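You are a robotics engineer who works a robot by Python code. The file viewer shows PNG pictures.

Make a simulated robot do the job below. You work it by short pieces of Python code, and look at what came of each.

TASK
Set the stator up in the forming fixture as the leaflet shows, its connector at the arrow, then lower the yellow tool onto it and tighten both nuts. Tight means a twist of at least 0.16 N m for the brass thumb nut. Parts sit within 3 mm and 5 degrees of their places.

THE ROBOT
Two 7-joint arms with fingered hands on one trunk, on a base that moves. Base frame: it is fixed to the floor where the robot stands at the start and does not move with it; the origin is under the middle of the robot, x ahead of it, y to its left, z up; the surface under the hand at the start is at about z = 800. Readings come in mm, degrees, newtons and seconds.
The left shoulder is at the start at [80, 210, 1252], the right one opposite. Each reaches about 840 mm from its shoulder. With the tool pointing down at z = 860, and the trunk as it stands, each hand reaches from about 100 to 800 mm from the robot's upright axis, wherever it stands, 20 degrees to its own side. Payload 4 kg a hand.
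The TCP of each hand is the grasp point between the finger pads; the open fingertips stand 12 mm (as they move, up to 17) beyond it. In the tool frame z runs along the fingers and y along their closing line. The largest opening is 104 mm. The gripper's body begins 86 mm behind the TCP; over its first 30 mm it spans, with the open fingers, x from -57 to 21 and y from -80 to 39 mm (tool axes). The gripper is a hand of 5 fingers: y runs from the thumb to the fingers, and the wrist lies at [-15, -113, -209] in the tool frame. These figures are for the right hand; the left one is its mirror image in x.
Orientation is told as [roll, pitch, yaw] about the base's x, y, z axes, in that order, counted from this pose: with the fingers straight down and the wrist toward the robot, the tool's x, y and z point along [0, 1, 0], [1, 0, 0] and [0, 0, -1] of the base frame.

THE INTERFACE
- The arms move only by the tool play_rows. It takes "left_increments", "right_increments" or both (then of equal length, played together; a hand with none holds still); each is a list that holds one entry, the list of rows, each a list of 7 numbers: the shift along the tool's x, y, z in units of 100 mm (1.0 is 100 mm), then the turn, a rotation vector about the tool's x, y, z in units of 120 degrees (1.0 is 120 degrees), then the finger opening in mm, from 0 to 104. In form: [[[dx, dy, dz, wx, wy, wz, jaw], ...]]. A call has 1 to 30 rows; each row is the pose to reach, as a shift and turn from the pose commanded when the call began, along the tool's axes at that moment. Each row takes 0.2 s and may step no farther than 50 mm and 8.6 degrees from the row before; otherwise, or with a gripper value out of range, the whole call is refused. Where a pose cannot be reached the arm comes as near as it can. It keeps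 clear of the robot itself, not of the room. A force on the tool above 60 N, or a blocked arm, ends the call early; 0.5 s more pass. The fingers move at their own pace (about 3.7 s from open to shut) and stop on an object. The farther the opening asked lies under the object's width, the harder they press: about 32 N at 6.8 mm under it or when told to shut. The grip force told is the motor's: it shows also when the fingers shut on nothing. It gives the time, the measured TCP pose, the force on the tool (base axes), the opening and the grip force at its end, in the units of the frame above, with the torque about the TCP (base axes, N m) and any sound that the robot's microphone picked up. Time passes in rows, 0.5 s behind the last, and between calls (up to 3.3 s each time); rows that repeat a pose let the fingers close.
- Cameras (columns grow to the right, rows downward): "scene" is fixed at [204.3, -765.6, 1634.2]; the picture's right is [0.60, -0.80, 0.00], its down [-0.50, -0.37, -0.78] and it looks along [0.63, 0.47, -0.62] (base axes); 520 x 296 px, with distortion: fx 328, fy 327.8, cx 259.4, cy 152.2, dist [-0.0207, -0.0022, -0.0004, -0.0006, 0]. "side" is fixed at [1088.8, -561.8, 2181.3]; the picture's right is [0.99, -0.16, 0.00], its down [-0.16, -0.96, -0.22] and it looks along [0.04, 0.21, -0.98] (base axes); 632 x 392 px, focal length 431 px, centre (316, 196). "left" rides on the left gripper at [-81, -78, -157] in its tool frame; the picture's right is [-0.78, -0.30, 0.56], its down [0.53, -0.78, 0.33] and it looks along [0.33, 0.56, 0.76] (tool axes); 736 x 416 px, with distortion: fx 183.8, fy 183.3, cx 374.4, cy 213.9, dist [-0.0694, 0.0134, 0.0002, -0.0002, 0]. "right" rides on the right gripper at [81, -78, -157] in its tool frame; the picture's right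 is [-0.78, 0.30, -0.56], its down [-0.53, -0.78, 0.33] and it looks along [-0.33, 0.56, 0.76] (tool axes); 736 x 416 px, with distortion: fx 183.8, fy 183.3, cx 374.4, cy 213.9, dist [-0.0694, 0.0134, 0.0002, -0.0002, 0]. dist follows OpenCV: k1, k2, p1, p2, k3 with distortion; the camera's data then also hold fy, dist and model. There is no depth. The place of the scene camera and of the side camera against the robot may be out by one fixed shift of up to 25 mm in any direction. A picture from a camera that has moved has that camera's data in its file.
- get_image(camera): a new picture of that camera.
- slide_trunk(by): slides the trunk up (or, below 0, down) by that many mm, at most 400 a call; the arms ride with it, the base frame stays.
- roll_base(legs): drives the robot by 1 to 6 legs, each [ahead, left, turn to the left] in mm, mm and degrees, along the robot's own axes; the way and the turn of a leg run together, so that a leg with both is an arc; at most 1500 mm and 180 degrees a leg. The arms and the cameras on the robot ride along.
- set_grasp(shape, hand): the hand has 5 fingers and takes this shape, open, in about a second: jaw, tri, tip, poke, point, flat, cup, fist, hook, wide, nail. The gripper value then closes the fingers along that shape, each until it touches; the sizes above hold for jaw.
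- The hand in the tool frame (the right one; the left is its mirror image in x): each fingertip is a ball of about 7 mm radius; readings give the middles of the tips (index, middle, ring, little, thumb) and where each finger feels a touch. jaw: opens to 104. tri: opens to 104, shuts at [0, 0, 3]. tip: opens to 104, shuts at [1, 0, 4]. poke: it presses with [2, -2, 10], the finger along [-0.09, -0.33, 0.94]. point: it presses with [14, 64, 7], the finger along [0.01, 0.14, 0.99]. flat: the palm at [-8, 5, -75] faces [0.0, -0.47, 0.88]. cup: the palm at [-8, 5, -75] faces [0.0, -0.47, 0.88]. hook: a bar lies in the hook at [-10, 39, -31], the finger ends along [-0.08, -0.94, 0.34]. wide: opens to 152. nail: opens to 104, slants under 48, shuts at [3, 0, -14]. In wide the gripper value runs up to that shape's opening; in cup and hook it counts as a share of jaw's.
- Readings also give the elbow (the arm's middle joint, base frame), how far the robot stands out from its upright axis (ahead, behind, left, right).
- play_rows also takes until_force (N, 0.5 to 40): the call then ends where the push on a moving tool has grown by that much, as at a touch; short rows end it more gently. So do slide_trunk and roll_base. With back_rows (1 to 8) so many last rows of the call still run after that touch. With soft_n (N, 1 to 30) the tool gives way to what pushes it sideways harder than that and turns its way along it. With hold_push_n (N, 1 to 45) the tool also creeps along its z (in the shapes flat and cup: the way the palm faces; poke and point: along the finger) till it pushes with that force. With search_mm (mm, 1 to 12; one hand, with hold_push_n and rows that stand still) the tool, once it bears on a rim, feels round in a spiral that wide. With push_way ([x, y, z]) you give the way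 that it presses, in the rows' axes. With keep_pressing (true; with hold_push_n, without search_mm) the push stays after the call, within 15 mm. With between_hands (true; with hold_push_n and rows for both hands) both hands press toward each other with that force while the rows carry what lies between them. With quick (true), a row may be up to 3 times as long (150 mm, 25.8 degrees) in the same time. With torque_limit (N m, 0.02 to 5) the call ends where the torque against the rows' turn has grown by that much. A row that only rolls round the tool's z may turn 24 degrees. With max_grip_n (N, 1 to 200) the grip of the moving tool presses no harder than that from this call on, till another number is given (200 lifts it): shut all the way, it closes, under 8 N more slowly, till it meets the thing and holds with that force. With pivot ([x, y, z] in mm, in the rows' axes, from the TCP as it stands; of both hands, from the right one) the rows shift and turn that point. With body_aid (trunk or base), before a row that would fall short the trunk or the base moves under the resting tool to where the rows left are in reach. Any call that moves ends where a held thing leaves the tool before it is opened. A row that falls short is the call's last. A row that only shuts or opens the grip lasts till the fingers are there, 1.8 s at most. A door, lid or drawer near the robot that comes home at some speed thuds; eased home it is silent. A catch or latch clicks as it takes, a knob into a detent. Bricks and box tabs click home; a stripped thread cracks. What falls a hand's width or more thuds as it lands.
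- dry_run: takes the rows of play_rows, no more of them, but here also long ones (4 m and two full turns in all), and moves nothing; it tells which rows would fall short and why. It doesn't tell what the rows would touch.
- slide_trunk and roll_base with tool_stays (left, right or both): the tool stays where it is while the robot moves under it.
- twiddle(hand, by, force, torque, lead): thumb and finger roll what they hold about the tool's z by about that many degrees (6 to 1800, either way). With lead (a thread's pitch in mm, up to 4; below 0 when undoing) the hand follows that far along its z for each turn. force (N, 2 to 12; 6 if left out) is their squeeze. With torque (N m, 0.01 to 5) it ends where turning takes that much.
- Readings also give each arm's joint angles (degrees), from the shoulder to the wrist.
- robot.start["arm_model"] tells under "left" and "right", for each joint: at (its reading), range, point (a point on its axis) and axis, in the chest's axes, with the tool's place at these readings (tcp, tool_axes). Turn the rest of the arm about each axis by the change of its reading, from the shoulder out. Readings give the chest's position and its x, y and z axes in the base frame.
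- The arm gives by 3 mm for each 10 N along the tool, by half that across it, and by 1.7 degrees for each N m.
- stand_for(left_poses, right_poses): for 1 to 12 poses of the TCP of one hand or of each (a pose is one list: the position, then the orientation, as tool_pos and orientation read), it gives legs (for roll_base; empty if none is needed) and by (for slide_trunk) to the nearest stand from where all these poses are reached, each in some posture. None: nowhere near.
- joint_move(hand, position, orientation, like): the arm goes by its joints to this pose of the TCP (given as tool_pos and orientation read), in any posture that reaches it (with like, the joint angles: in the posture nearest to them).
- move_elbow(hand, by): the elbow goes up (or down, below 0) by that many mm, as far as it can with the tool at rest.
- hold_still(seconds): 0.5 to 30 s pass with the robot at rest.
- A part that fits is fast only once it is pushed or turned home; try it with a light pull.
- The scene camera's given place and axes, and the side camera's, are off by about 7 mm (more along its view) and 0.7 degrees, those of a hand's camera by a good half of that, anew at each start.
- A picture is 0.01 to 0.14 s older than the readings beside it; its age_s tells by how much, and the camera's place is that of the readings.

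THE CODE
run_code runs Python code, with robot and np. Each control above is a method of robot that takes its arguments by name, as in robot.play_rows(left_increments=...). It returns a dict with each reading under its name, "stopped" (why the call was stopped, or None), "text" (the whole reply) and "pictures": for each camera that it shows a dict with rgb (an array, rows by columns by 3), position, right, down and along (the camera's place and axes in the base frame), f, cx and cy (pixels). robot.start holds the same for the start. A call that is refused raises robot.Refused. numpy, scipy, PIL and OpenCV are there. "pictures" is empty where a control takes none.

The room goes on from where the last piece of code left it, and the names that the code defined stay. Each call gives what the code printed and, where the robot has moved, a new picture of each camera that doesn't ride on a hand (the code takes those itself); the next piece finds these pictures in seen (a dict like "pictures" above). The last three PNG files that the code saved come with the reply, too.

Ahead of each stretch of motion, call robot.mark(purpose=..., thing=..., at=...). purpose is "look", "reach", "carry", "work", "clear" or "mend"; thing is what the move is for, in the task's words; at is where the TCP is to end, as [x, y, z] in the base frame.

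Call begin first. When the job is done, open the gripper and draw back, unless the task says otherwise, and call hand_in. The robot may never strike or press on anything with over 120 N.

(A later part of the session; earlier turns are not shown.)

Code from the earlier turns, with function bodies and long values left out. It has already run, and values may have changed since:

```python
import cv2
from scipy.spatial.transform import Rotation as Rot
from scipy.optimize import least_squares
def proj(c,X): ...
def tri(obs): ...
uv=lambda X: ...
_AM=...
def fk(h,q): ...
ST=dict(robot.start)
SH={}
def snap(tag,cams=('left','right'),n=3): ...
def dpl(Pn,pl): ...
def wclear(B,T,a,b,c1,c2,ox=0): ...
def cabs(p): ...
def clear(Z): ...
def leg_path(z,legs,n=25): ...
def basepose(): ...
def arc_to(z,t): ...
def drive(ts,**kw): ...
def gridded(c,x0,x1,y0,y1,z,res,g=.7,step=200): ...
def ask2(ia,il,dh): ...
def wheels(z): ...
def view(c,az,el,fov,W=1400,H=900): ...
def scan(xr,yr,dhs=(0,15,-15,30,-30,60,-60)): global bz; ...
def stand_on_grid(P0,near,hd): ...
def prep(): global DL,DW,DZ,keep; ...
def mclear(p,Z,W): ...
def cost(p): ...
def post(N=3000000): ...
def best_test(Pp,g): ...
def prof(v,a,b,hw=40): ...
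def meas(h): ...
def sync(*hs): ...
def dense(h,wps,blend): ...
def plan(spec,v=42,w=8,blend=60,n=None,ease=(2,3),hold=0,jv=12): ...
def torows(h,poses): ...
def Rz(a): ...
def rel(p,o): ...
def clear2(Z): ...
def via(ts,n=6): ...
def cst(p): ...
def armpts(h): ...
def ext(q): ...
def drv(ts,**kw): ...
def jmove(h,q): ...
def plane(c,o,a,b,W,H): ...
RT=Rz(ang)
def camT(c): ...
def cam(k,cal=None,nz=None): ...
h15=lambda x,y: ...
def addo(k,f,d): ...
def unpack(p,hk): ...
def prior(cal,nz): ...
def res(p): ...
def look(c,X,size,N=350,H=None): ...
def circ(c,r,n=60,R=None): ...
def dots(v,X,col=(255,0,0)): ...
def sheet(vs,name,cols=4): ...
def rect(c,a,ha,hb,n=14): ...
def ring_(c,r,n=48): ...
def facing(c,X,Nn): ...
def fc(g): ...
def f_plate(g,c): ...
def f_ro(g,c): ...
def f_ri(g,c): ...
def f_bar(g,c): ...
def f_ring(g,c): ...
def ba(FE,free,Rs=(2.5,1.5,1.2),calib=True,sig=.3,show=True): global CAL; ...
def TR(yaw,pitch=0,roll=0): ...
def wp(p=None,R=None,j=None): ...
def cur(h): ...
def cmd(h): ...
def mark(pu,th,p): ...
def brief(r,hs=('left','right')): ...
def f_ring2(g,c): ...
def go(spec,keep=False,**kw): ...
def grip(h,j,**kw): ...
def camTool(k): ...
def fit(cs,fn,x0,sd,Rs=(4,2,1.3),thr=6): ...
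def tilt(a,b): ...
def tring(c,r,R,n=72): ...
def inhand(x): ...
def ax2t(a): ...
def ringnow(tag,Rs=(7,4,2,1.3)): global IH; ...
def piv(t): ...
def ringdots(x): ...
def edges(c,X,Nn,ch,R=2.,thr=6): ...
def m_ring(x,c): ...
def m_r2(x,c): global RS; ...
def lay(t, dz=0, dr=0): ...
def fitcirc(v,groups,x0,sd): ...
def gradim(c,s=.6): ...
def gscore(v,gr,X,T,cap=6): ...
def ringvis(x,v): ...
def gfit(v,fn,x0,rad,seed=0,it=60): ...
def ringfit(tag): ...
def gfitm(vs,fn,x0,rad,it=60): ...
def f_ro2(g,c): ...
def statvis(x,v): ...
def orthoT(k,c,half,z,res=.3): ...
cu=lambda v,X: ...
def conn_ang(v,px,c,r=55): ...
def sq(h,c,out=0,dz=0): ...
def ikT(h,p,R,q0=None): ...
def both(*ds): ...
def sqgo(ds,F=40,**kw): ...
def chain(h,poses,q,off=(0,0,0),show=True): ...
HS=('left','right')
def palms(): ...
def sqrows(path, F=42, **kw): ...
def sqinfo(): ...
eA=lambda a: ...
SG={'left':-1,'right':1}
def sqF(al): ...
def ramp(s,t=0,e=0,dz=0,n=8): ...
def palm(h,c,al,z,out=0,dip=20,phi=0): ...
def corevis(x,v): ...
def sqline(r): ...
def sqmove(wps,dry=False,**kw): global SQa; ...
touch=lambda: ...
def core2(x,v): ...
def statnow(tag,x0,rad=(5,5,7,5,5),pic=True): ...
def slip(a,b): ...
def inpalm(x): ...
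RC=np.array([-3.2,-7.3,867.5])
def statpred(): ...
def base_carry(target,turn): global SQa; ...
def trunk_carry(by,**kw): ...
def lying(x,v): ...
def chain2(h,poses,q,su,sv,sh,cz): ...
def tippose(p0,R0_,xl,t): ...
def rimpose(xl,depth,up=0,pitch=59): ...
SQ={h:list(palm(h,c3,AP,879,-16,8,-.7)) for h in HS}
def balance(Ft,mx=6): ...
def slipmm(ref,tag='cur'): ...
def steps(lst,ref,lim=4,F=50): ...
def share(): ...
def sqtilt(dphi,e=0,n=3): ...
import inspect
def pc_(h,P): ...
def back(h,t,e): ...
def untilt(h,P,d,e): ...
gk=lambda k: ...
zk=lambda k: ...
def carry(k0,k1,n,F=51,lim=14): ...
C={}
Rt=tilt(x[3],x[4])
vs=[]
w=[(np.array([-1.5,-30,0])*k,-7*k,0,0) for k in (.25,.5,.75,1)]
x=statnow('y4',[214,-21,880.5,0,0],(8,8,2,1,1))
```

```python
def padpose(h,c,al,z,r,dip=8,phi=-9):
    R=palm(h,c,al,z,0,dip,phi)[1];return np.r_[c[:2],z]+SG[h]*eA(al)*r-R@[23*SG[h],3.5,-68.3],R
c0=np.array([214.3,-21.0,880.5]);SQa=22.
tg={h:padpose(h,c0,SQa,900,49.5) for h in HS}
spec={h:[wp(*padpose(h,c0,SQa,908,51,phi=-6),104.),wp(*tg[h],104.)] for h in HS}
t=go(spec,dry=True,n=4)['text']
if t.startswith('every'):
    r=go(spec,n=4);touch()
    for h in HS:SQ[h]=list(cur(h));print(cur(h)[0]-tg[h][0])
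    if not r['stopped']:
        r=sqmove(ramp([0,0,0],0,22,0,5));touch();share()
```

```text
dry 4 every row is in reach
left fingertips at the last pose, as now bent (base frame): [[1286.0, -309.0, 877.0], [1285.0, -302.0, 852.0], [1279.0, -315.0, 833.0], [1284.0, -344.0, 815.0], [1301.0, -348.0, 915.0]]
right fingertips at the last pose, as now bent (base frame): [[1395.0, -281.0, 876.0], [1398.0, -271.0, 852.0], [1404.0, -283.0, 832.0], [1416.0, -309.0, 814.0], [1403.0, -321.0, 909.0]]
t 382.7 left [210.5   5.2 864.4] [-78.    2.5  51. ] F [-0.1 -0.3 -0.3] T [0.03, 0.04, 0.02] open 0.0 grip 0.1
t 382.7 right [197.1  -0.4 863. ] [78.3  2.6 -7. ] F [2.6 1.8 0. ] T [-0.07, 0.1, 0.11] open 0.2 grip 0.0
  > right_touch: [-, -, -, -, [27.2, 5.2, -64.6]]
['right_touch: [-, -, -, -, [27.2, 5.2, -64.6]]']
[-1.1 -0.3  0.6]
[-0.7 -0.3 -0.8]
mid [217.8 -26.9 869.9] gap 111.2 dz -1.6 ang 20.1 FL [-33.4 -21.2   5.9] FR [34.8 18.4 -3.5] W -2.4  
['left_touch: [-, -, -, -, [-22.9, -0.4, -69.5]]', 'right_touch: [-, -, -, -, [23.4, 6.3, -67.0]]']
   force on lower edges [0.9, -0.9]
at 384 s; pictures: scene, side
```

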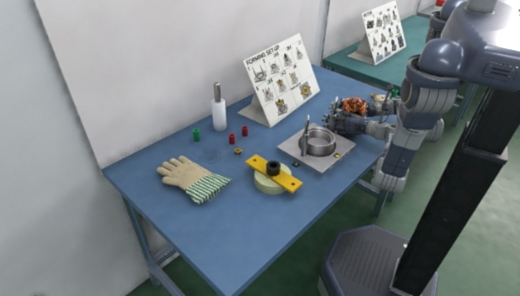

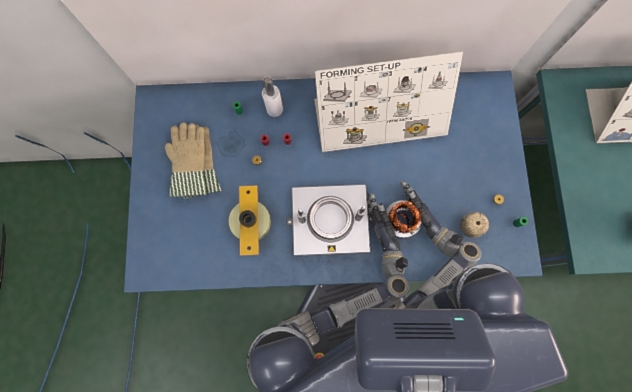

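```python
def contacts():
    C=[]
    for h in HS:
        p,R=cur(h);t=ST[h+'_touch'][4];C.append(p+R@np.array(t if t is not None else [23*SG[h],3.5,-68.3]))
    d=C[1]-C[0];F=RT.T@(np.array(ST['right_ft_force'])-ST['left_ft_force'])/2
    print('   pads',np.mean(C,0),'len',round(np.linalg.norm(d),1),'ang',round(np.degrees(np.arctan2(d[1],d[0])),1),'dz',round(d[2],1),'| F',round(np.linalg.norm(F[:2]),1),'ang',round(np.degrees(np.arctan2(F[1],F[0])),1),'SQa',round(SQa,1));return np.mean(C,0)
contacts()
r=sqmove(ramp([0,0,1],0,5.5,-3,3));contacts();share()
snap('y5',HS,3)
if not r['stopped'] and 47<sqF(SQa)<55:
    mark('carry','stator',[RC[0],RC[1],900])
    b=balance(52,2);r=sqmove([(np.array([0,0,19.])*k,0,b['e']*min(1,4*k),b['dz']*min(1,4*k)) for k in(.15,.35,.6,.85,1)]);contacts();share();touch();slipmm('y5')
```

```text
pads [216.2 -21.3 899.4] len 89.5 ang 24.2 dz -1.9 | F 39.5 ang 30.1 SQa 22.0
mid [217.2 -26.3 870.1] gap 109.4 dz -1.9 ang 20.3 FL [-44.1 -24.4   5.9] FR [45.  21.  -4.1] W -1.8  
   pads [215.1 -21.3 899.3] len 88.9 ang 23.8 dz -0.9 | F 50.0 ang 27.0 SQa 22.0
   force on lower edges [0.7, -0.6]
mid [217.3 -26.6 882. ] gap 108.7 dz 2.2 ang 20.0 FL [-42.6 -20.  -14.4] FR [ 43.8  20.6 -14.5] W 28.9  
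   pads [215.8 -21.8 910.6] len 90.5 ang 25.6 dz 2.8 | F 47.7 ang 25.2 SQa 22.0
   force on lower edges [0.7, 2.5]
['left_touch: [-, -, -, -, [-21.0, -1.4, -71.1]]', 'right_touch: [-, -, -, -, [22.8, 6.9, -67.4]]']
   slid down [0.6 2.7] fwd [ 0.3 -0.5]
at 387 s; pictures: scene, side
```

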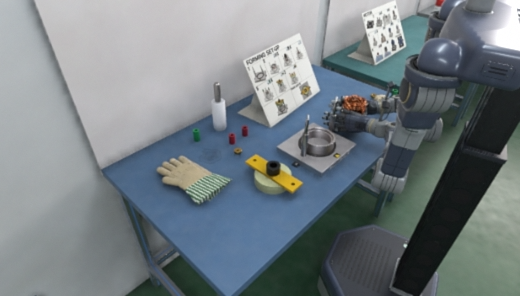

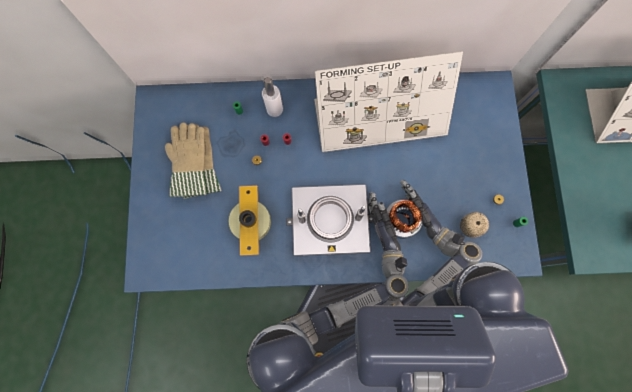

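```python
def balance(Ft,mx=6):
    pp=[uv(p) for p in palms()];return dict(e=float(np.clip((Ft-sqF(SQa))/2.3,-mx,mx)),dz=float(np.clip((0.5-(pp[1]-pp[0])[2])*.6,-2,2)))
c=contacts();DC=np.r_[RC[:2]-c[:2],0];gk=lambda k:53*k**1.1;zk=lambda k:0
for h in HS:
    p,R=cur(h);print(h,[(Rz(-22).dot(p+R@t-c)).round().tolist() for t in np.array(ST[h+'_fingertips'])])
ok=sqmove([(np.r_[DC[:2]*k,zk(k)],gk(k),0,0) for k in np.arange(1,23)/22],dry=True)
print(ST['trunk travel left (down, up)'])
if ok:
    r=sqmove([(np.array([0,0,2.]),0,1.2,-.8),(np.array([0,0,4.]),0,2.3,-1.5)]);contacts();slipmm('y5')
    if not r['stopped'] and 49<sqF(SQa)<55:
        r=trunk_carry(min(216,ST['trunk travel left (down, up)'][1]-3));contacts();slipmm('y5');share();print(ST['time_s'],ST['trunk travel left (down, up)'])
        c=contacts();x=statnow('y6',list(c+[0,0,-22])+[0,0],(6,6,8,7,7));print(x[:3]-c)
```

```text
pads [215.8 -21.8 910.6] len 90.5 ang 25.6 dz 2.8 | F 47.7 ang 25.2 SQa 22.0
left [[-51.0, 103.0, -25.0], [-49.0, 110.0, -50.0], [-56.0, 98.0, -70.0], [-59.0, 69.0, -88.0], [-50.0, 62.0, 8.0]]
right [[52.0, 99.0, -23.0], [55.0, 107.0, -47.0], [57.0, 95.0, -66.0], [61.0, 66.0, -86.0], [51.0, 59.0, 3.0]]
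every row is in reach
[-618.0, 222.0]
mid [215.9 -27.2 885.1] gap 108.6 dz 5.0 ang 19.0 FL [-46.8 -20.1 -14.4] FR [ 47.   19.  -12.6] W 27.0  ['left hand out of reach, approached as far as the arm can: row 2 (row 2: the arm would meet the other arm; short by 3.0 mm and 0.0 degrees)']
   pads [213.3 -22.6 916.3] len 89.8 ang 23.8 dz 5.4 | F 50.8 ang 22.7 SQa 22.0
   slid down [-2.2  3.3] fwd [-2.2 -1.1]
mid [ 216.5  -26.5 1100.2] gap 107.5 dz 6.3 ang 19.5 FL [-45.1 -20.2 -16. ] FR [ 45.5  20.6 -10. ] W 26.0  
   pads [ 214.5  -22.8 1129.4] len 90.4 ang 25.3 dz 11.2 | F 49.7 ang 24.2 SQa 22.0
   slid down [2.4 4.5] fwd [5.4 1.5]
   force on lower edges [1.5, 1.4]
391.1 [-834.0, 6.0]
   pads [ 214.5  -22.8 1129.4] len 90.4 ang 25.3 dz 11.2 | F 49.7 ang 24.2 SQa 22.0
gfit [214.2, -22.9, 1105.9, -3.7, -2.6] -0.776
[ -0.3  -0.1 -23.5]
at 391 s; pictures: scene, side, a.png
```

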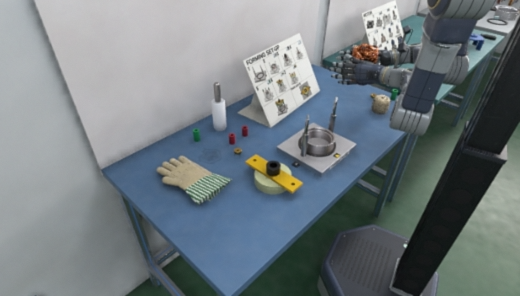

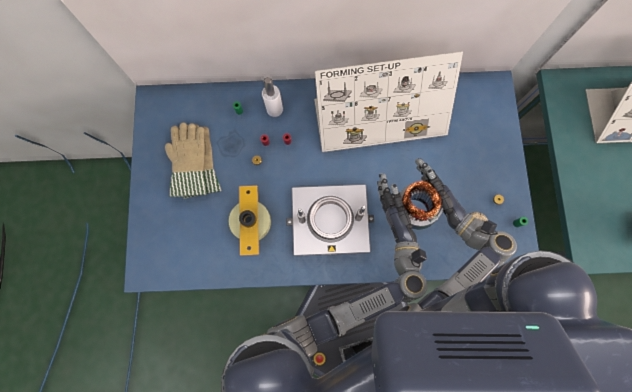

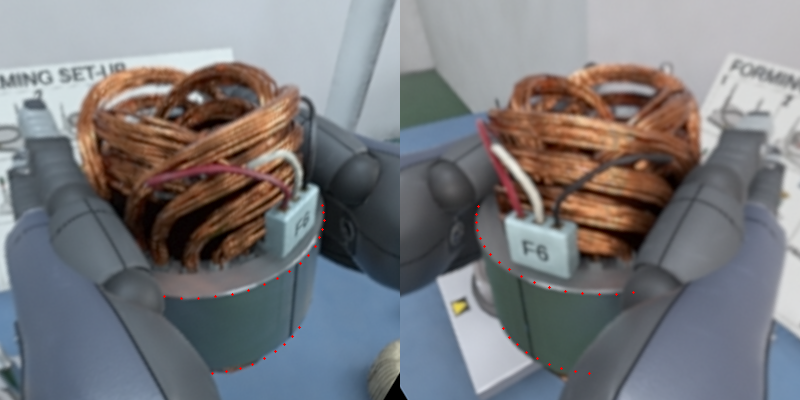

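```python
touch();print(ST['left_fingertips'][4],ST['right_fingertips'][4])
SQ['left'][0]=SQ['left'][0]-[1.2,.5,2.6]
ca=np.array(ST['chest axes']).T
for h in HS:
    ps=fk(h,np.array(ST[h+'_joint angles']))[2];print([(uv(ca@ps[i]+ST['chest position'])).round().tolist() for i in (3,5,6)])
def carry(k0,k1,n,F=52,lim=12,dz=None,z=0,dry=False):
    b=balance(F,2);ks=np.linspace(k0,k1,n+1)[1:];f=(ks-k0)/(k1-k0);dz=b['dz'] if dz is None else dz
    w=[(np.r_[DC[:2]*(k-k0),z*g],gk(k)-gk(k0),b['e']*min(1,3*g),dz*g) for k,g in zip(ks,f)]
    if not sqmove(w,dry=True):return False
    if dry:return True
    r=sqmove(w);o=slipmm('y5');contacts()
    if r['stopped'] or 'out of reach' in r['text'] or o[:,0].max()>lim or abs(o[:,1].mean())>9 or not 47<sqF(SQa)<55.5:print('pause');return False
    return True
gk=lambda k:53*k**1.25
ok=sqmove([(np.r_[DC[:2]*k,0],gk(k),0,0) for k in np.arange(1,23)/22],dry=True)
ok=ok and carry(0,.15,4,dz=-4,z=-1.5)
touch();print(ST['left_fingertips'][4],ST['right_fingertips'][4],ok)
```

```text
['left_touch: [-, -, -, -, [-19.1, -1.6, -72.3]]', 'right_touch: [-, -, -, -, [25.4, 5.9, -67.9]]']
[-44.3, 54.8, -47.6] [36.5, 57.6, -47.9]
[[-108.0, -333.0, 1160.0], [170.0, -224.0, 1121.0], [174.0, -155.0, 1109.0]]
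[[152.0, -318.0, 1200.0], [386.0, -143.0, 1129.0], [336.0, -95.0, 1116.0]]
every row is in reach
every row is in reach
mid [ 183.9  -26.3 1098.4] gap 106.4 dz 1.2 ang 23.8 FL [-47.2 -24.6 -16.5] FR [ 46.6  25.6 -12.1] W 28.6  
   slid down [0.5 5.7] fwd [-0.3  2. ]
   pads [ 182.1  -22.  1130.3] len 88.1 ang 28.9 dz 3.1 | F 53.2 ang 28.2 SQa 26.9
['left_touch: [-, -, -, -, [-23.4, -1.8, -71.4]]', 'right_touch: [-, -, -, -, [26.5, 5.9, -68.3]]']
[-39.5, 56.9, -47.5] [34.8, 60.3, -47.5] True
at 393 s; pictures: scene, side
```

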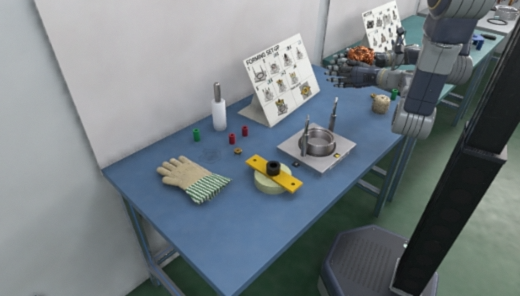

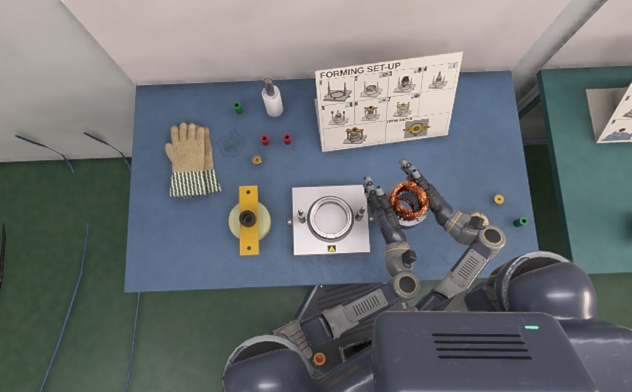

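```python
def balance(Ft,mx=6):
    dF=ST['right_ft_force'][2]-ST['left_ft_force'][2];return dict(e=float(np.clip((Ft-sqF(SQa))/2.3,-mx,mx)),dz=float(np.clip(-dF*.45,-2,2)))
KK=.15
for k1 in (.33,.5,.67,.84,1.):
    ok=carry(KK,k1,4,F=52.5)
    if abs(SQa-22-gk(k1))<.1:KK=k1
    print('  thumbs',ST['left_fingertips'][4],ST['right_fingertips'][4],'k',KK)
    if not ok or max(abs(ST[h+'_fingertips'][4][0]) for h in HS)>47:break
c=contacts();x=statnow('y7',list(c+[0,0,-26])+[0,0],(6,6,8,7,7));print(x[:3]-c,ST['time_s']);touch()
```

```text
every row is in reach
mid [ 145.1  -22.9 1099.4] gap 106.5 dz -11.4 ang 31.9 FL [-41.3 -29.9  -9.1] FR [ 40.1  29.2 -17.6] W 26.7  
   slid down [11.5  5.8] fwd [-0.1  1.3]
   pads [ 142.7  -18.9 1129.5] len 88.2 ang 35.2 dz -8.5 | F 50.3 ang 36.0 SQa 35.3
  thumbs [-42.6, 56.0, -48.9] [32.9, 59.7, -46.0] k 0.33
every row is in reach
mid [ 108.   -20.2 1099.2] gap 106.5 dz -6.4 ang 40.8 FL [-38.1 -38.6  -9.5] FR [ 38.   38.7 -17.8] W 27.3  
   slid down [8.7 6.6] fwd [-2.1  0.5]
   pads [ 105.   -16.3 1129.1] len 88.8 ang 45.7 dz -3.5 | F 54.2 ang 45.4 SQa 44.3
  thumbs [-41.3, 57.3, -47.3] [33.5, 60.0, -49.2] k 0.5
every row is in reach
mid [  72.5  -16.9 1099.2] gap 106.8 dz -4.7 ang 49.2 FL [-30.4 -41.8 -11.3] FR [ 31.   41.5 -15.2] W 26.5  
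   slid down [9.7 6.8] fwd [-1.8 -1.2]
   pads [  68.9  -13.6 1130. ] len 89.1 ang 54.7 dz -3.3 | F 51.7 ang 53.6 SQa 54.1
  thumbs [-39.6, 57.3, -48.8] [32.9, 59.0, -47.8] k 0.67
every row is in reach
mid [  35.1  -14.8 1098.4] gap 107.8 dz -4.1 ang 57.1 FL [-23.  -48.6 -10.3] FR [ 21.5  48.8 -15.8] W 26.1  
   slid down [10.   4.7] fwd [-0.3 -3. ]
   pads [  32.2  -13.  1128.2] len 91.9 ang 63.5 dz -4.4 | F 53.5 ang 65.5 SQa 64.6
  thumbs [-35.8, 57.8, -47.9] [34.4, 59.0, -48.0] k 0.84
every row is in reach
mid [  -2.8   -8.6 1100.6] gap 107.3 dz 5.9 ang 69.0 FL [-15.1 -47.7 -13.7] FR [ 14.6  48.4 -12.7] W 26.4  
   slid down [ 11.5 -10. ] fwd [ 2.3 -8.5]
   pads [  -7.5   -7.7 1130. ] len 89.3 ang 72.6 dz 7.0 | F 50.3 ang 72.8 SQa 75.0
  thumbs [-30.8, 58.9, -48.3] [36.7, 58.6, -46.2] k 1.0
   pads [  -7.5   -7.7 1130. ] len 89.3 ang 72.6 dz 7.0 | F 50.3 ang 72.8 SQa 75.0
gfit [-3.8, -7.7, 1098.6, -2.5, -6.1] -0.622
[  3.6   0.  -31.4] 400.7
['left_touch: [-, -, -, -, [-21.5, 0.0, -71.5]]', 'right_touch: [-, -, -, -, [23.5, 5.4, -67.4]]']
at 401 s; pictures: scene, side, a.png
```

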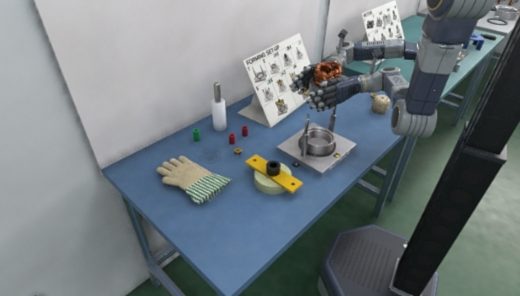

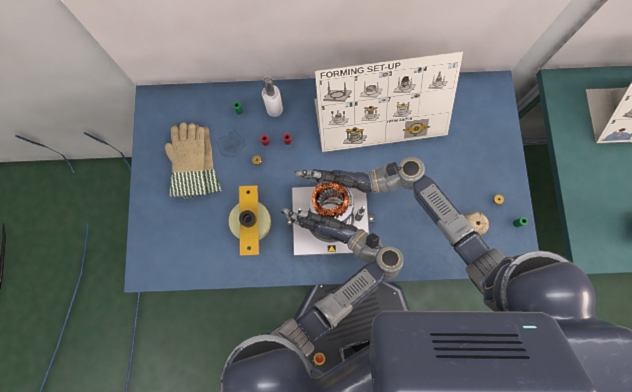

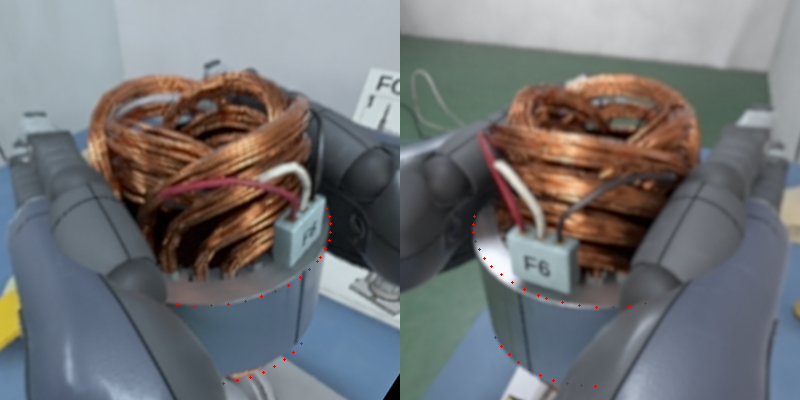

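```python
for h in HS:
    p,R=cur(h);print(h,[(p+R@t).round().tolist() for t in np.array(ST[h+'_fingertips'])],'cam',cam('y7_'+h)['position'])
    ps=fk(h,np.array(ST[h+'_joint angles']))[2];print([(uv(ca@ps[i]+ST['chest position'])).round().tolist() for i in (3,5,6)])
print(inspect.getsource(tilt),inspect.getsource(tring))
def core3(x,v):
    R=tilt(x[3],x[4]);out=[];cp=v['position'];d=cp-x[:3];d-=R[:,2]*(d@R[:,2]);L=np.linalg.norm(d);d/=L;s=np.cross(R[:,2],d)
    if s@eA(SQa-90)<0:s=-s
    a0=np.arccos(56.3/L)
    for dz,lo in((0,-.25),(-48.5,.05)):
        for a in np.linspace(lo,a0,24):
            out.append(np.r_[x[:3]+R[:,2]*dz+56.3*(d*np.cos(a)+s*np.sin(a)),-d*np.sin(a)+s*np.cos(a)])
    for dz in np.linspace(-4,-44,12):out.append(np.r_[x[:3]+R[:,2]*dz+56.3*(d*np.cos(a0)+s*np.sin(a0)),R[:,2]])
    return np.array(out)
vs=[look('y7_'+k,x[:3]+[0,0,-10],170,600) for k in HS]
x3=gfitm(vs,core3,[-6,-8,1101,0,0],np.array([7,7,8,9,9]))
raw=[dict(rgb=v['rgb'].copy()) for v in vs]
sheet([dots(v,core3(x3,v)[:,:3]) for v in vs]+raw,'a.png',2)
```

```text
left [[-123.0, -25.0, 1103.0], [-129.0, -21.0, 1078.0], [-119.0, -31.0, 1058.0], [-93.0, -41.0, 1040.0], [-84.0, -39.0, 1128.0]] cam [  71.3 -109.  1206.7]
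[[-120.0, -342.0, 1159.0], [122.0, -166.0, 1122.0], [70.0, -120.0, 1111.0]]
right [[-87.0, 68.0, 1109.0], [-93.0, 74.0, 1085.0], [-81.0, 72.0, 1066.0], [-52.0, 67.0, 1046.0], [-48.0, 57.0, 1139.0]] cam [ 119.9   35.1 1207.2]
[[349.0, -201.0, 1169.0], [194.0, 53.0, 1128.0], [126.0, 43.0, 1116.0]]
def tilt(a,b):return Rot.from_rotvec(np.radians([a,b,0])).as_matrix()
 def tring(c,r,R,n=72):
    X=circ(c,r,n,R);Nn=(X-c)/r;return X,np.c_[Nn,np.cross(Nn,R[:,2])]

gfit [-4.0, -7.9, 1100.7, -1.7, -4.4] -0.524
at 401 s; pictures: a.png
```

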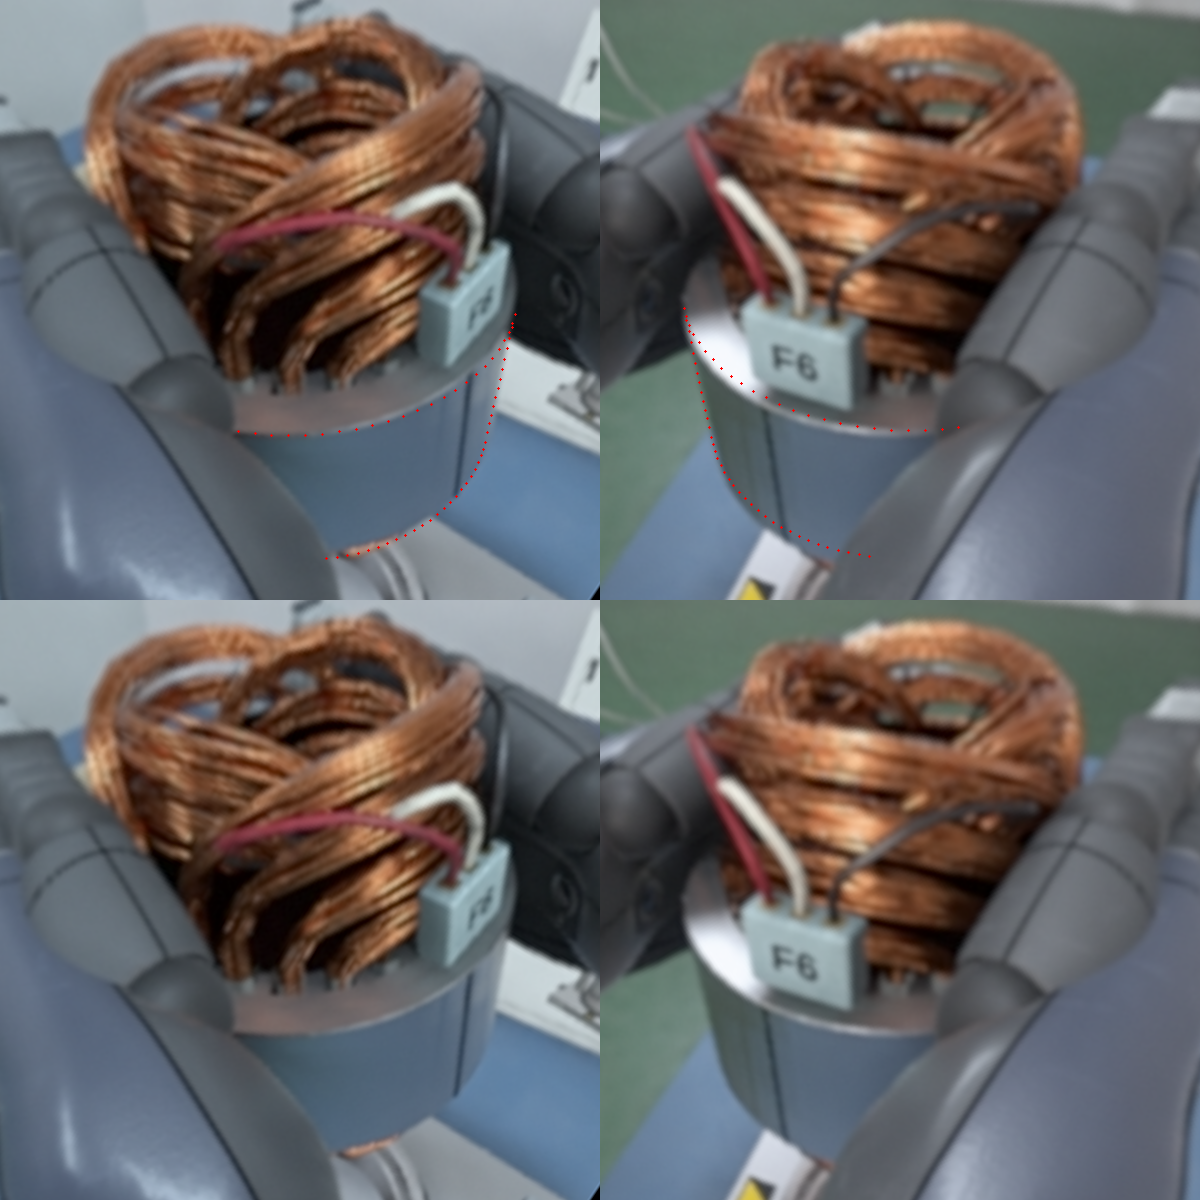

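```python
def com():
    M=np.zeros(3);W=0;c=np.mean([cur(h)[0] for h in HS],0)
    for h in HS:
        F=RT.T@ST[h+'_ft_force'];M+=RT.T@ST[h+'_torque']+np.cross((cur(h)[0]-c)/1000,F);W-=F[2]
    return c[:2]+np.array([M[1],-M[0]])/27*1000
print('com',com())
w=[(np.array([-1.5,1,0])*k,4*k,.8*min(1,2*k),-1.5*k) for k in(.33,.67,1)]
if sqmove(w,dry=True):
    r=sqmove(w);c=contacts();print('com',com())
    if not r['stopped'] and 'out of reach' not in r['text'] and 47<sqF(SQa)<56.5 and np.linalg.norm(c[:2]-RC[:2])<10:
        r=trunk_carry(-140);c=contacts();print('com',com())
    snap('y8',HS+('side','scene') if isinstance(HS,tuple) else HS+['side','scene'],3)
    vs=[look('y8_'+k,c+[0,0,-60],230,600) for k in HS]
    x3=gfitm(vs,core3,list(c+[2,0,-31])+[0,0],np.array([7,7,8,9,9]));print('bottom',x3[:3]-80*tilt(*x3[3:])[:,2],ST['time_s']);touch()
    sheet([dots(dots(v,core3(x3,v)[:,:3]),circ([RC[0],RC[1],867.5],63,90),(0,255,0)) for v in vs],'a.png',2)
    sheet([look('y8_side',[0,-7,900],350,500),look('y8_scene',[0,-7,900],350,500)],'b.png',2)
```

```text
com [-5.1 -4.3]
every row is in reach
mid [  -2.8   -6.2 1101. ] gap 106.2 dz 4.2 ang 75.8 FL [-13.4 -48.9 -16. ] FR [ 12.6  49.1 -10.6] W 26.6  
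   pads [  -7.9   -5.  1131.5] len 88.2 ang 78.4 dz 4.5 | F 50.7 ang 75.1 SQa 79.0
com [-6.8 -1.4]
mid [ -3.7  -7.8 962.1] gap 106.1 dz 1.8 ang 73.6 FL [-10.7 -50.3 -14.5] FR [ 11.3  49.5 -12.5] W 27.0  
   pads [ -8.9  -7.2 991.8] len 87.7 ang 76.1 dz 4.5 | F 51.1 ang 77.6 SQa 79.0
com [-7.1 -9.7]
gfit [-7.1, -8.2, 959.7, 0.6, -6.4] -0.629
bottom [  1.8  -7.3 880.2] 404.5
['left_touch: [-, -, -, -, [-21.2, 1.2, -70.5]]', 'right_touch: [-, -, -, -, [24.6, 4.9, -67.4]]']
at 405 s; pictures: scene, side, a.png, b.png
```

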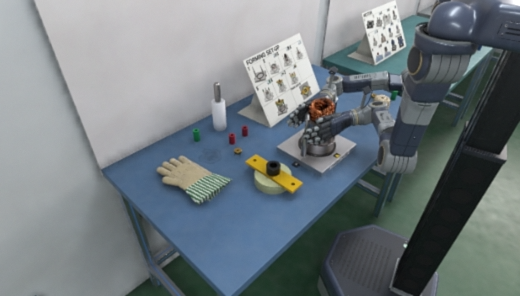

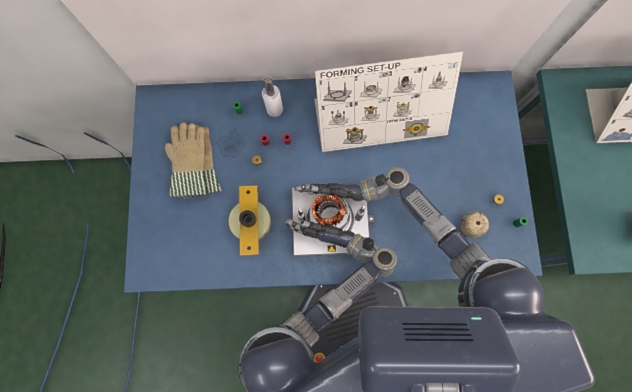

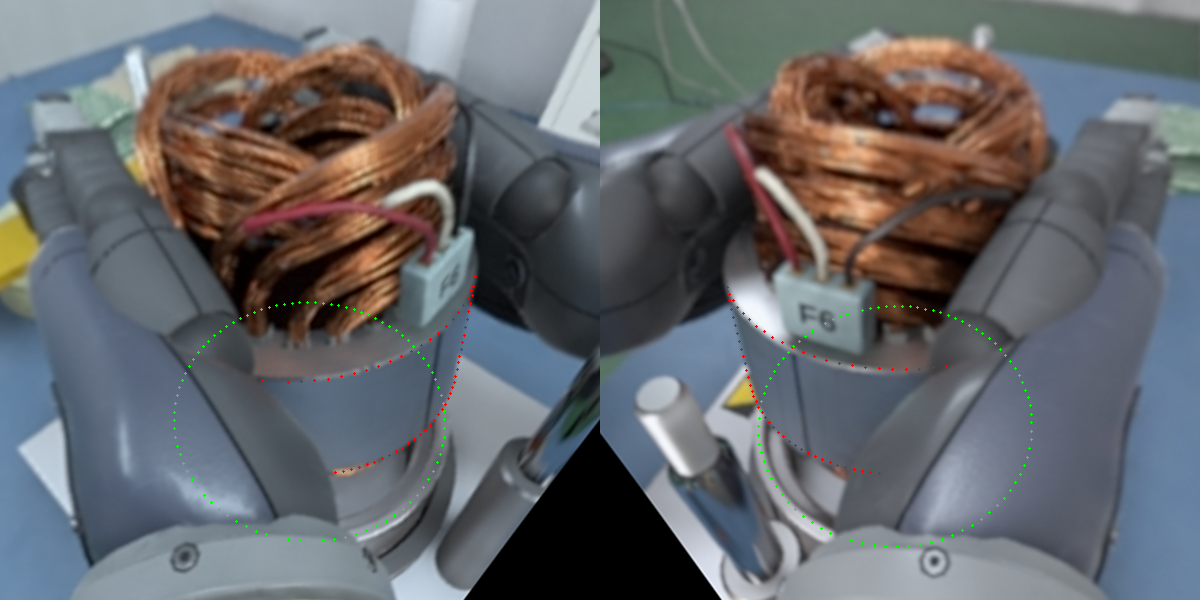

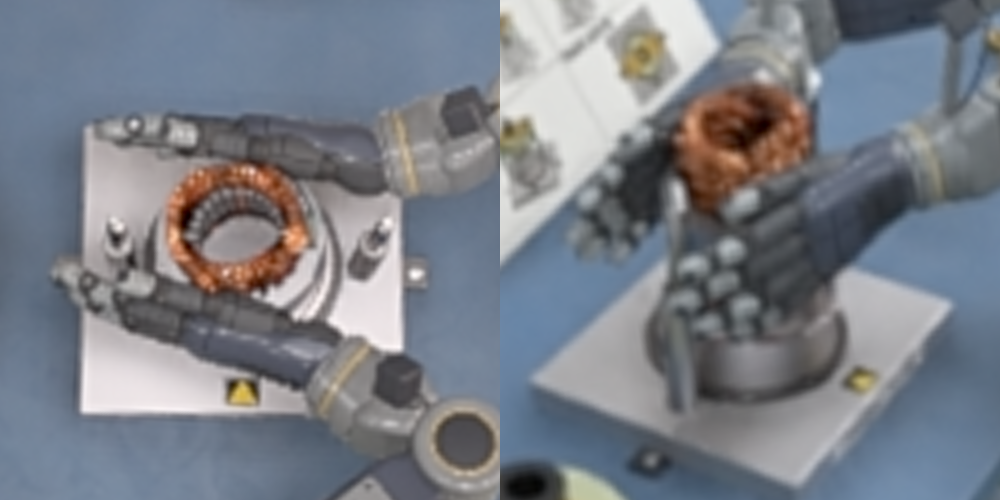

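```python
for by in(-28,-14,-12,-7):
    r=trunk_carry(by);c=contacts();touch();W=-ST['left_ft_force'][2]-ST['right_ft_force'][2]
    if r['stopped'] or W<14 or sqF(SQa)>56:break
snap('y9',('left','right','side','scene'),3)
vs=[look('y9_'+k,c+[10,0,-60],200,600) for k in HS]
x3=gfitm(vs,core3,list(c+[2,0,-32])+[0,0],np.array([7,7,8,9,9]));print(ST['time_s'])
sheet([dots(dots(v,core3(x3,v)[:,:3]),circ([RC[0],RC[1],867.5],63,90),(0,255,0)) for v in vs],'a.png',2)
```

```text
mid [ -3.6  -8.1 933.1] gap 106.9 dz 3.4 ang 73.5 FL [-12.9 -50.9 -14.7] FR [ 13.   50.9 -11.7] W 26.4  
   pads [ -9.4  -6.7 965. ] len 89.3 ang 74.9 dz 2.4 | F 52.5 ang 75.7 SQa 79.0
['left_touch: [-, -, -, -, [-25.3, 2.1, -70.2]]', 'right_touch: [-, -, -, -, [24.7, 5.3, -68.5]]']
mid [ -2.4  -8.2 921.4] gap 107.4 dz 2.0 ang 75.0 FL [-11.4 -49.5 -11.3] FR [13.4 49.5 -8.9] W 20.2  
   pads [ -7.4  -6.8 951.8] len 90.3 ang 76.3 dz 2.5 | F 51.0 ang 75.9 SQa 79.0
['left_touch: [-, -, -, -, [-23.1, 1.8, -70.2]]', 'right_touch: [-, -, -, -, [23.9, 4.8, -69.2]]']
mid [  1.6  -7.  913.4] gap 107.4 dz 0.8 ang 74.3 FL [ -7.7 -49.2   2.1] FR [21.6 50.4  0.3] W -2.4  
   pads [ -2.5  -6.1 946.8] len 88.4 ang 76.3 dz 0.9 | F 51.9 ang 73.6 SQa 79.0
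['left_touch: [-, -, -, -, [-26.2, 0.1, -71.2]]', 'right_touch: [-, -, -, -, [26.8, 3.9, -68.9]]']
gfit [-1.5, -5.8, 909.5, -5.9, -6.5] -0.643
407.8
at 408 s; pictures: scene, side, a.png
```

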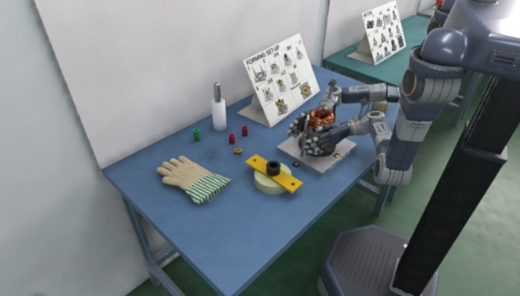

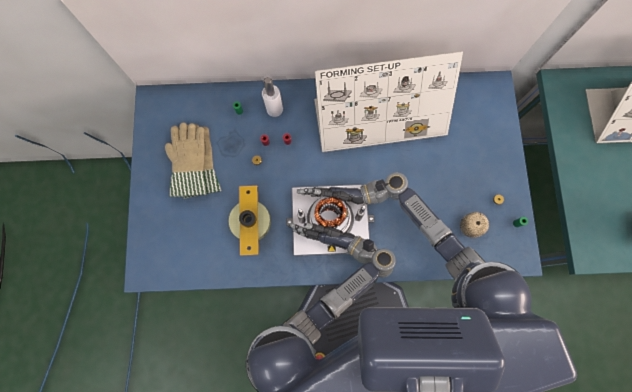

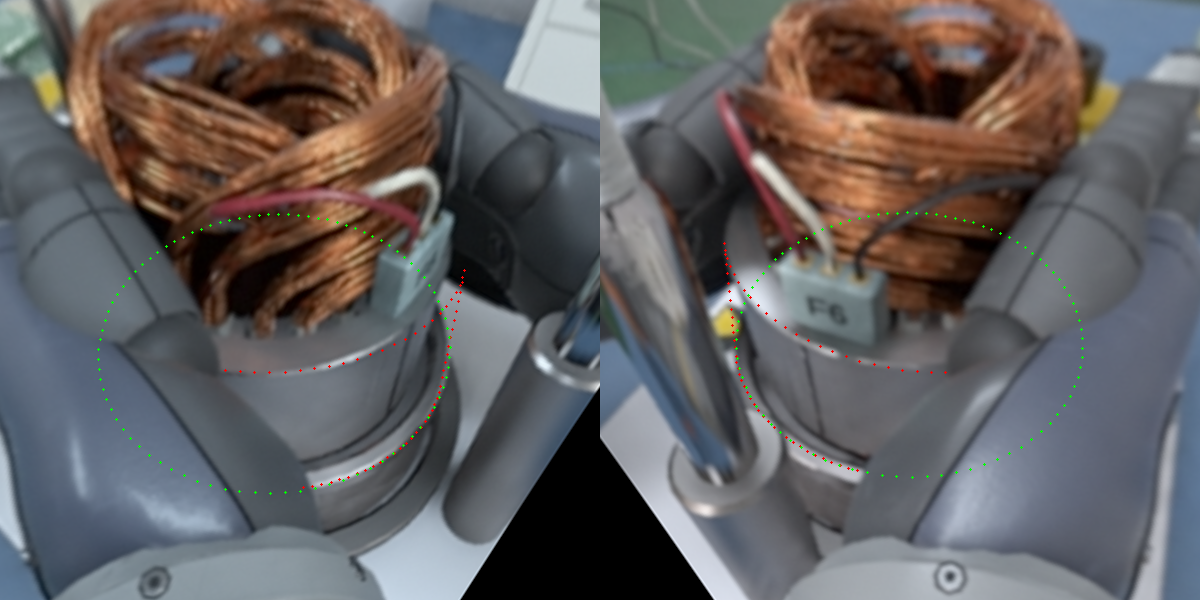

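```python
for a,b in(((409,338),(205,345)),((388,418),(212,432))):
    X,e=tri([(vs[0],*a),(vs[1],*b)]);print(X,e,np.linalg.norm(X[:2]-RC[:2]))
vv=[look('y9_'+k,[48,-25,885],90,500) for k in HS]+[look('y9_scene',[-3,-7,890],200,500),look('y9_side',[-3,-7,900],200,500)]
sheet(vv,'a.png',2)
v7=[look('y7_'+k,x[:3]+[0,0,-10],170,600) for k in HS]
for a,b in(((474,372),(165,408)),((457,494),(183,532))):print(tri([(v7[0],*a),(v7[1],*b)]))
```

```text
[ 50.1 -14.  907.7] [0.16612618732223433, 0.16612618732224874] 53.720481823146464
[ 51.5 -15.7 867. ] [1.6270165164824852, 1.6270165164824852] 55.293875037942115
(array([  51.5,  -17.6, 1104. ]), [1.2248617997008404, 1.2248617997008413])
(array([  56. ,  -17.8, 1058.5]), [0.6420917580912726, 0.6420917580912341])
at 408 s; pictures: a.png
```

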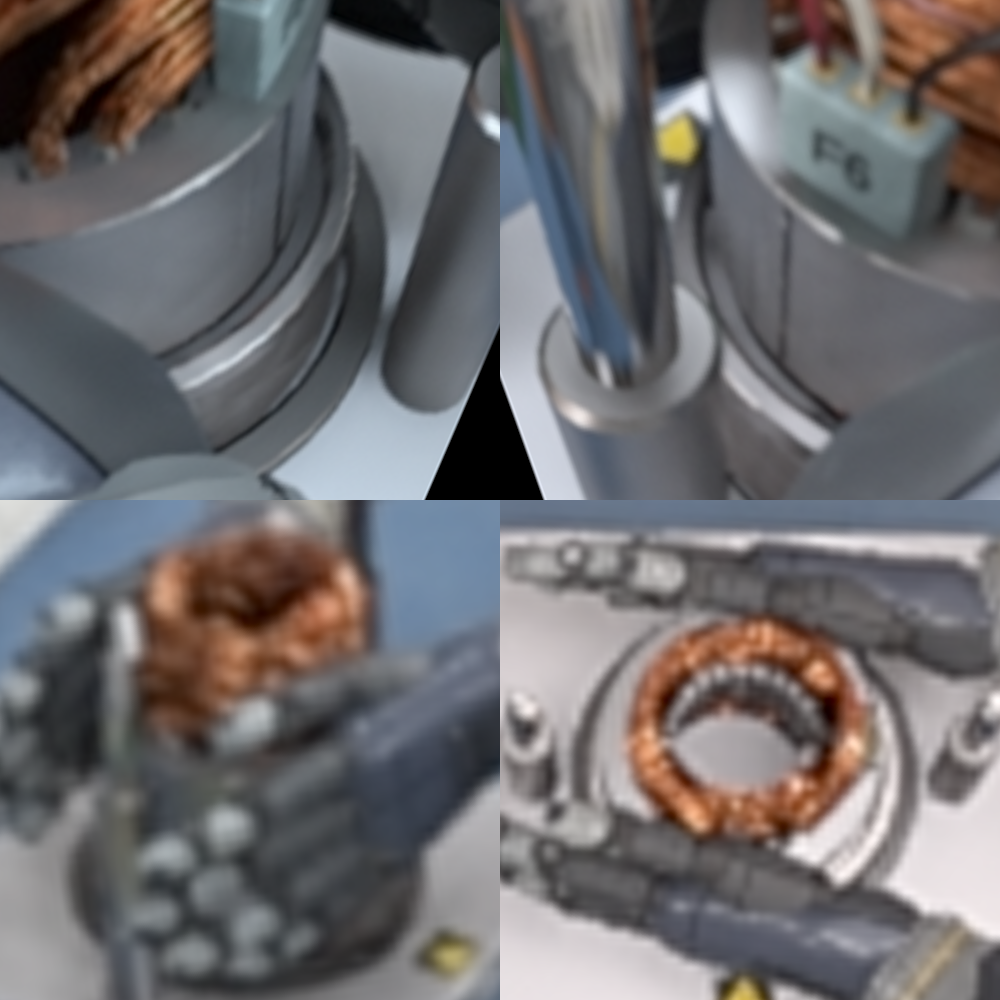

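```python
mark('clear','stator',cur('right')[0]+eA(SQa)*25)
r=sqmove([(np.array([1,0,0.]),0,-7,0),(np.array([3,0,0.]),0,-17,0),(np.array([4,0,0.]),0,-27,0),(np.array([4,0,2.]),0,-38,0),(np.array([4,0,8.]),0,-48,0),(np.array([4,0,15.]),0,-54,0)]);touch();sync()
snap('z0',('left','right','side','scene'),3)
vs=[look('z0_'+k,[RC[0]+10,RC[1],900],200,600) for k in HS]
def seatm(x,v):
    E=core3(x,v);return np.vstack([E[:24],E[48:57]])
x3=gfitm(vs,seatm,[RC[0],RC[1],906,0,0],np.array([4,4,5,.01,.01]))
sheet([dots(dots(v,circ(x3[:3],56.3,90)),circ([RC[0],RC[1],867.5],63,90),(0,255,0)) for v in vs],'a.png',2)
brief(r);print(ST['left_joint angles'],ST['right_joint angles'],ST['chest position'])
```

```text
mid [ -1.6 -12.4 929.3] gap 162.2 dz -7.3 ang 79.2 FL [-0.  -0.6 -0.5] FR [-0.  -0.4 -0.1] W 0.6  
[]
gfit [-1.9, -7.1, 908.4, 0.0, -0.0] -0.499
t 409.4 left [-34.9 -19.  925.2] [ -77.8    2.7 -252. ] F [-0.  -0.6 -0.5] T [0.01, -0.01, 0.01] open 0.0 grip 0.1
t 409.4 right [-30.4   6.2 918.3] [78.1  2.7 50.1] F [-0.  -0.4 -0.1] T [0.01, 0.0, -0.01] open 0.2 grip 0.1
[-61.6, 5.4, -10.6, 79.7, 105.0, 111.2, 4.8] [43.0, 25.8, -69.5, 68.3, 106.9, -67.5, -12.6] [1211.4, -730.9, 1265.0]
at 409 s; pictures: scene, side, a.png
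```

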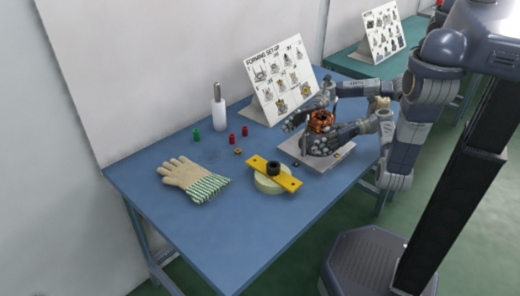

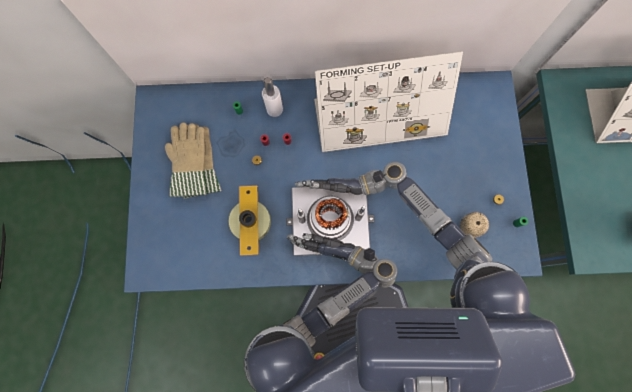

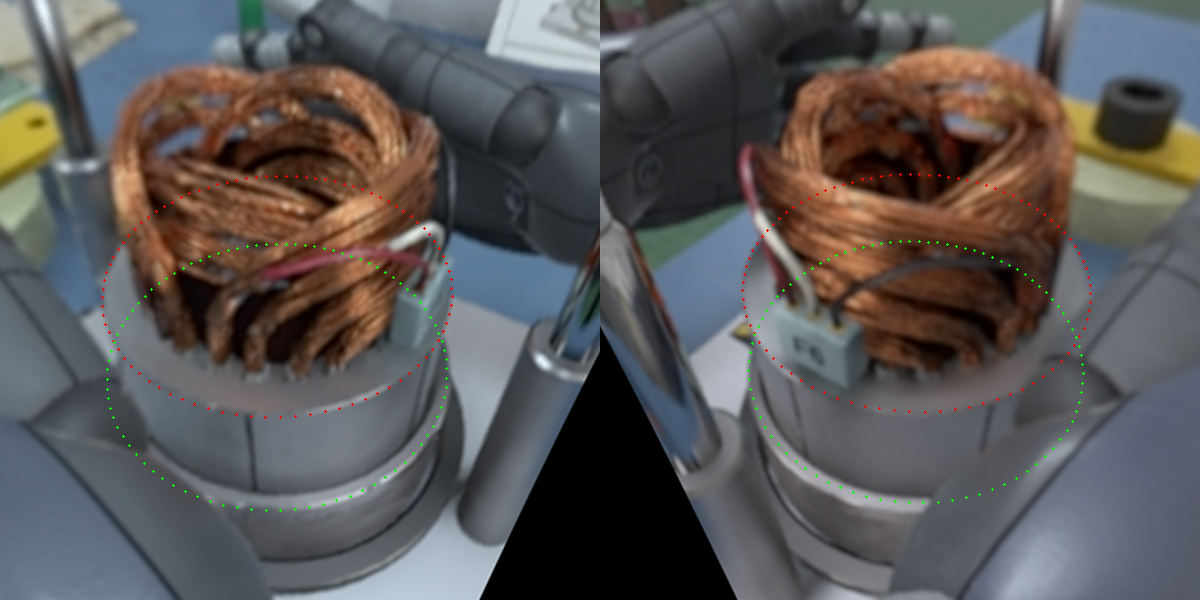

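```python
def SR(h,az,dip):
    z=eA(az)*np.cos(np.radians(dip))-np.array([0,0,np.sin(np.radians(dip))]);y=eA(az-90*SG[h]);return np.c_[np.cross(y,z),y,z]
A=np.array
print(uv(ST['chest position']),_AM['left']['at'],_AM['right']['at'])
qL=[-8,30,1,115,-5,-108,3];qR=list(_AM['right']['at'])
jobs=[('turn','right',[(A([-3,-7,1050.]),TR(70))]+[(A([-3,-7,935.]),TR(y)) for y in(70,25,-20)],qR),
('g2','right',[(A([593,-42,838.]),TR(-20)),(A([400,-30,1000.]),TR(0)),(A([85,-6,1055.]),TR(20)),(A([85,-6,960.]),TR(20))],qR),
('nut2','right',[(A([542,36,815.]),TR(-20)),(A([85,-6,1010.]),TR(20))],qR),
('mand','left',[(A([-173,376,995.]),SR('left',65,25)),(A([-173,376,1100.]),SR('left',65,25)),(A([-3,-7,1170.]),SR('left',15,25)),(A([-3,-7,1017.]),SR('left',15,25))],[-40,20,0,60,90,-20,0]),
('mandT','left',[(A([-173,376,995.]),TR(0)),(A([-173,376,1040.]),TR(0)),(A([-3,-7,1170.]),TR(-20)),(A([-3,-7,1017.]),TR(-20))],qL),
('g1','left',[(A([-295,381,838.]),TR(0)),(A([-295,381,900.]),TR(0)),(A([-91,-7,1055.]),TR(-20)),(A([-91,-7,960.]),TR(-20))],qL),
('nut1','left',[(A([-235,201,815.]),TR(0)),(A([-91,-7,1010.]),TR(-20))],qL),
('tool','left',[(A([-257,-2,860.]),TR(20)),(A([-257,-2,1110.]),TR(0)),(A([-3,-7,1110.]),TR(-70)),(A([-3,-7,990.]),TR(-70))],qL)]
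for st in((105,-376,14.5,1265),(60,-320,0,1265),(60,-290,0,1265),(60,-290,0,1400),(20,-290,0,1200),(20,-290,0,1400)):
    print(st)
    for n,h,ps,q in jobs:print('   ',n,chain2(h,ps,q,*st))
```

```text
[ 101.5 -377.3 1265. ] [ -10.7   36.7    1.3  115.6   -7.1 -115.4    4.2] [  31.7   55.4  -18.6  102.5   27.5 -115.4    5.3]
(105, -376, 14.5, 1265)
    turn 6:11 6:28 6:22 6:0
    g2 6:35 6:3 6:0 4:19
    nut2 1:47 6:4
    mand 4:41 4:52 6:10 1:13
    mandT 4:0!17 4:0!15 6:0 6:22
    g1 4:0!69 4:0!53 6:0 6:20
    nut1 4:50 6:8
    tool 4:41 6:0 6:4 6:15
(60, -320, 0, 1265)
    turn 6:11 6:27 6:22 6:0
    g2 6:35 6:1 6:0 4:15
    nut2 6:47 6:4
    mand 1:64 4:59 4:0!36 4:11
    mandT 6:40 6:35 6:0 4:7
    g1 4:22 4:34 6:0 4:6
    nut1 6:53 4:2
    tool 4:23 6:0 6:14 4:18
(60, -290, 0, 1265)
    turn 6:9 6:26 6:21 6:0
    g2 6:32 4:7 6:0 4:12
    nut2 6:45 4:8
    mand 1:59 4:51 4:0!53 4:9
    mandT 6:36 6:30 6:0 4:2
    g1 4:37 4:46 4:0!18 4:2
    nut1 6:52 4:0!13
    tool 4:20 6:0 4:12 4:12
(60, -290, 0, 1400)
    turn 4:30 4:46 2:32 2:25
    g2 1:38 4:23 2:1 2:10
    nut2 1:49 2:3
    mand 5:39 5:10 5:0 5:3
    mandT 4:52 6:49 6:0 4:18
    g1 4:0!15 4:17 4:7 4:24
    nut1 4:60 4:15
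    tool 2:34 4:8 6:6 4:28
(20, -290, 0, 1200)
    turn 6:0 6:13 6:4 6:0
    g2 6:21 1:0!3 6:0 4:2
    nut2 6:32 6:0
    mand 4:55 4:49 4:0!41 4:0!8
    mandT 6:27 6:22 6:0 4:8
    g1 6:51 6:41 6:0 4:0!9
    nut1 6:40 4:0!10
    tool 4:7 6:0 4:19 4:12
(20, -290, 0, 1400)
    turn 4:25 4:42 2:22 2:19
    g2 1:32 6:25 2:8 2:14
    nut2 1:44 2:12
    mand 5:49 5:19 5:5 5:6
    mandT 4:52 6:49 6:0 4:22
    g1 4:0!7 4:24 4:9 4:25
    nut1 4:62 4:16
    tool 2:32 4:3 6:10 4:30
at 409 s; pictures: none, as the robot has not moved
```

```python
vv=[look('z0_'+k,[48,-7,915],50,400) for k in HS]+[look('y9_'+k,[48,-7,915],50,400) for k in HS]
vp=[look(k,[84.7,-6.3,990],70,400) for k in('y8_left','y8_right','y7_left','y7_right')]+[look(k,[-91.5,-6.5,990],70,400) for k in('y8_left','y8_right','z0_left','z0_right')]
sheet(vv+vp,'a.png',4)
```

```text
at 409 s; pictures: a.png
```

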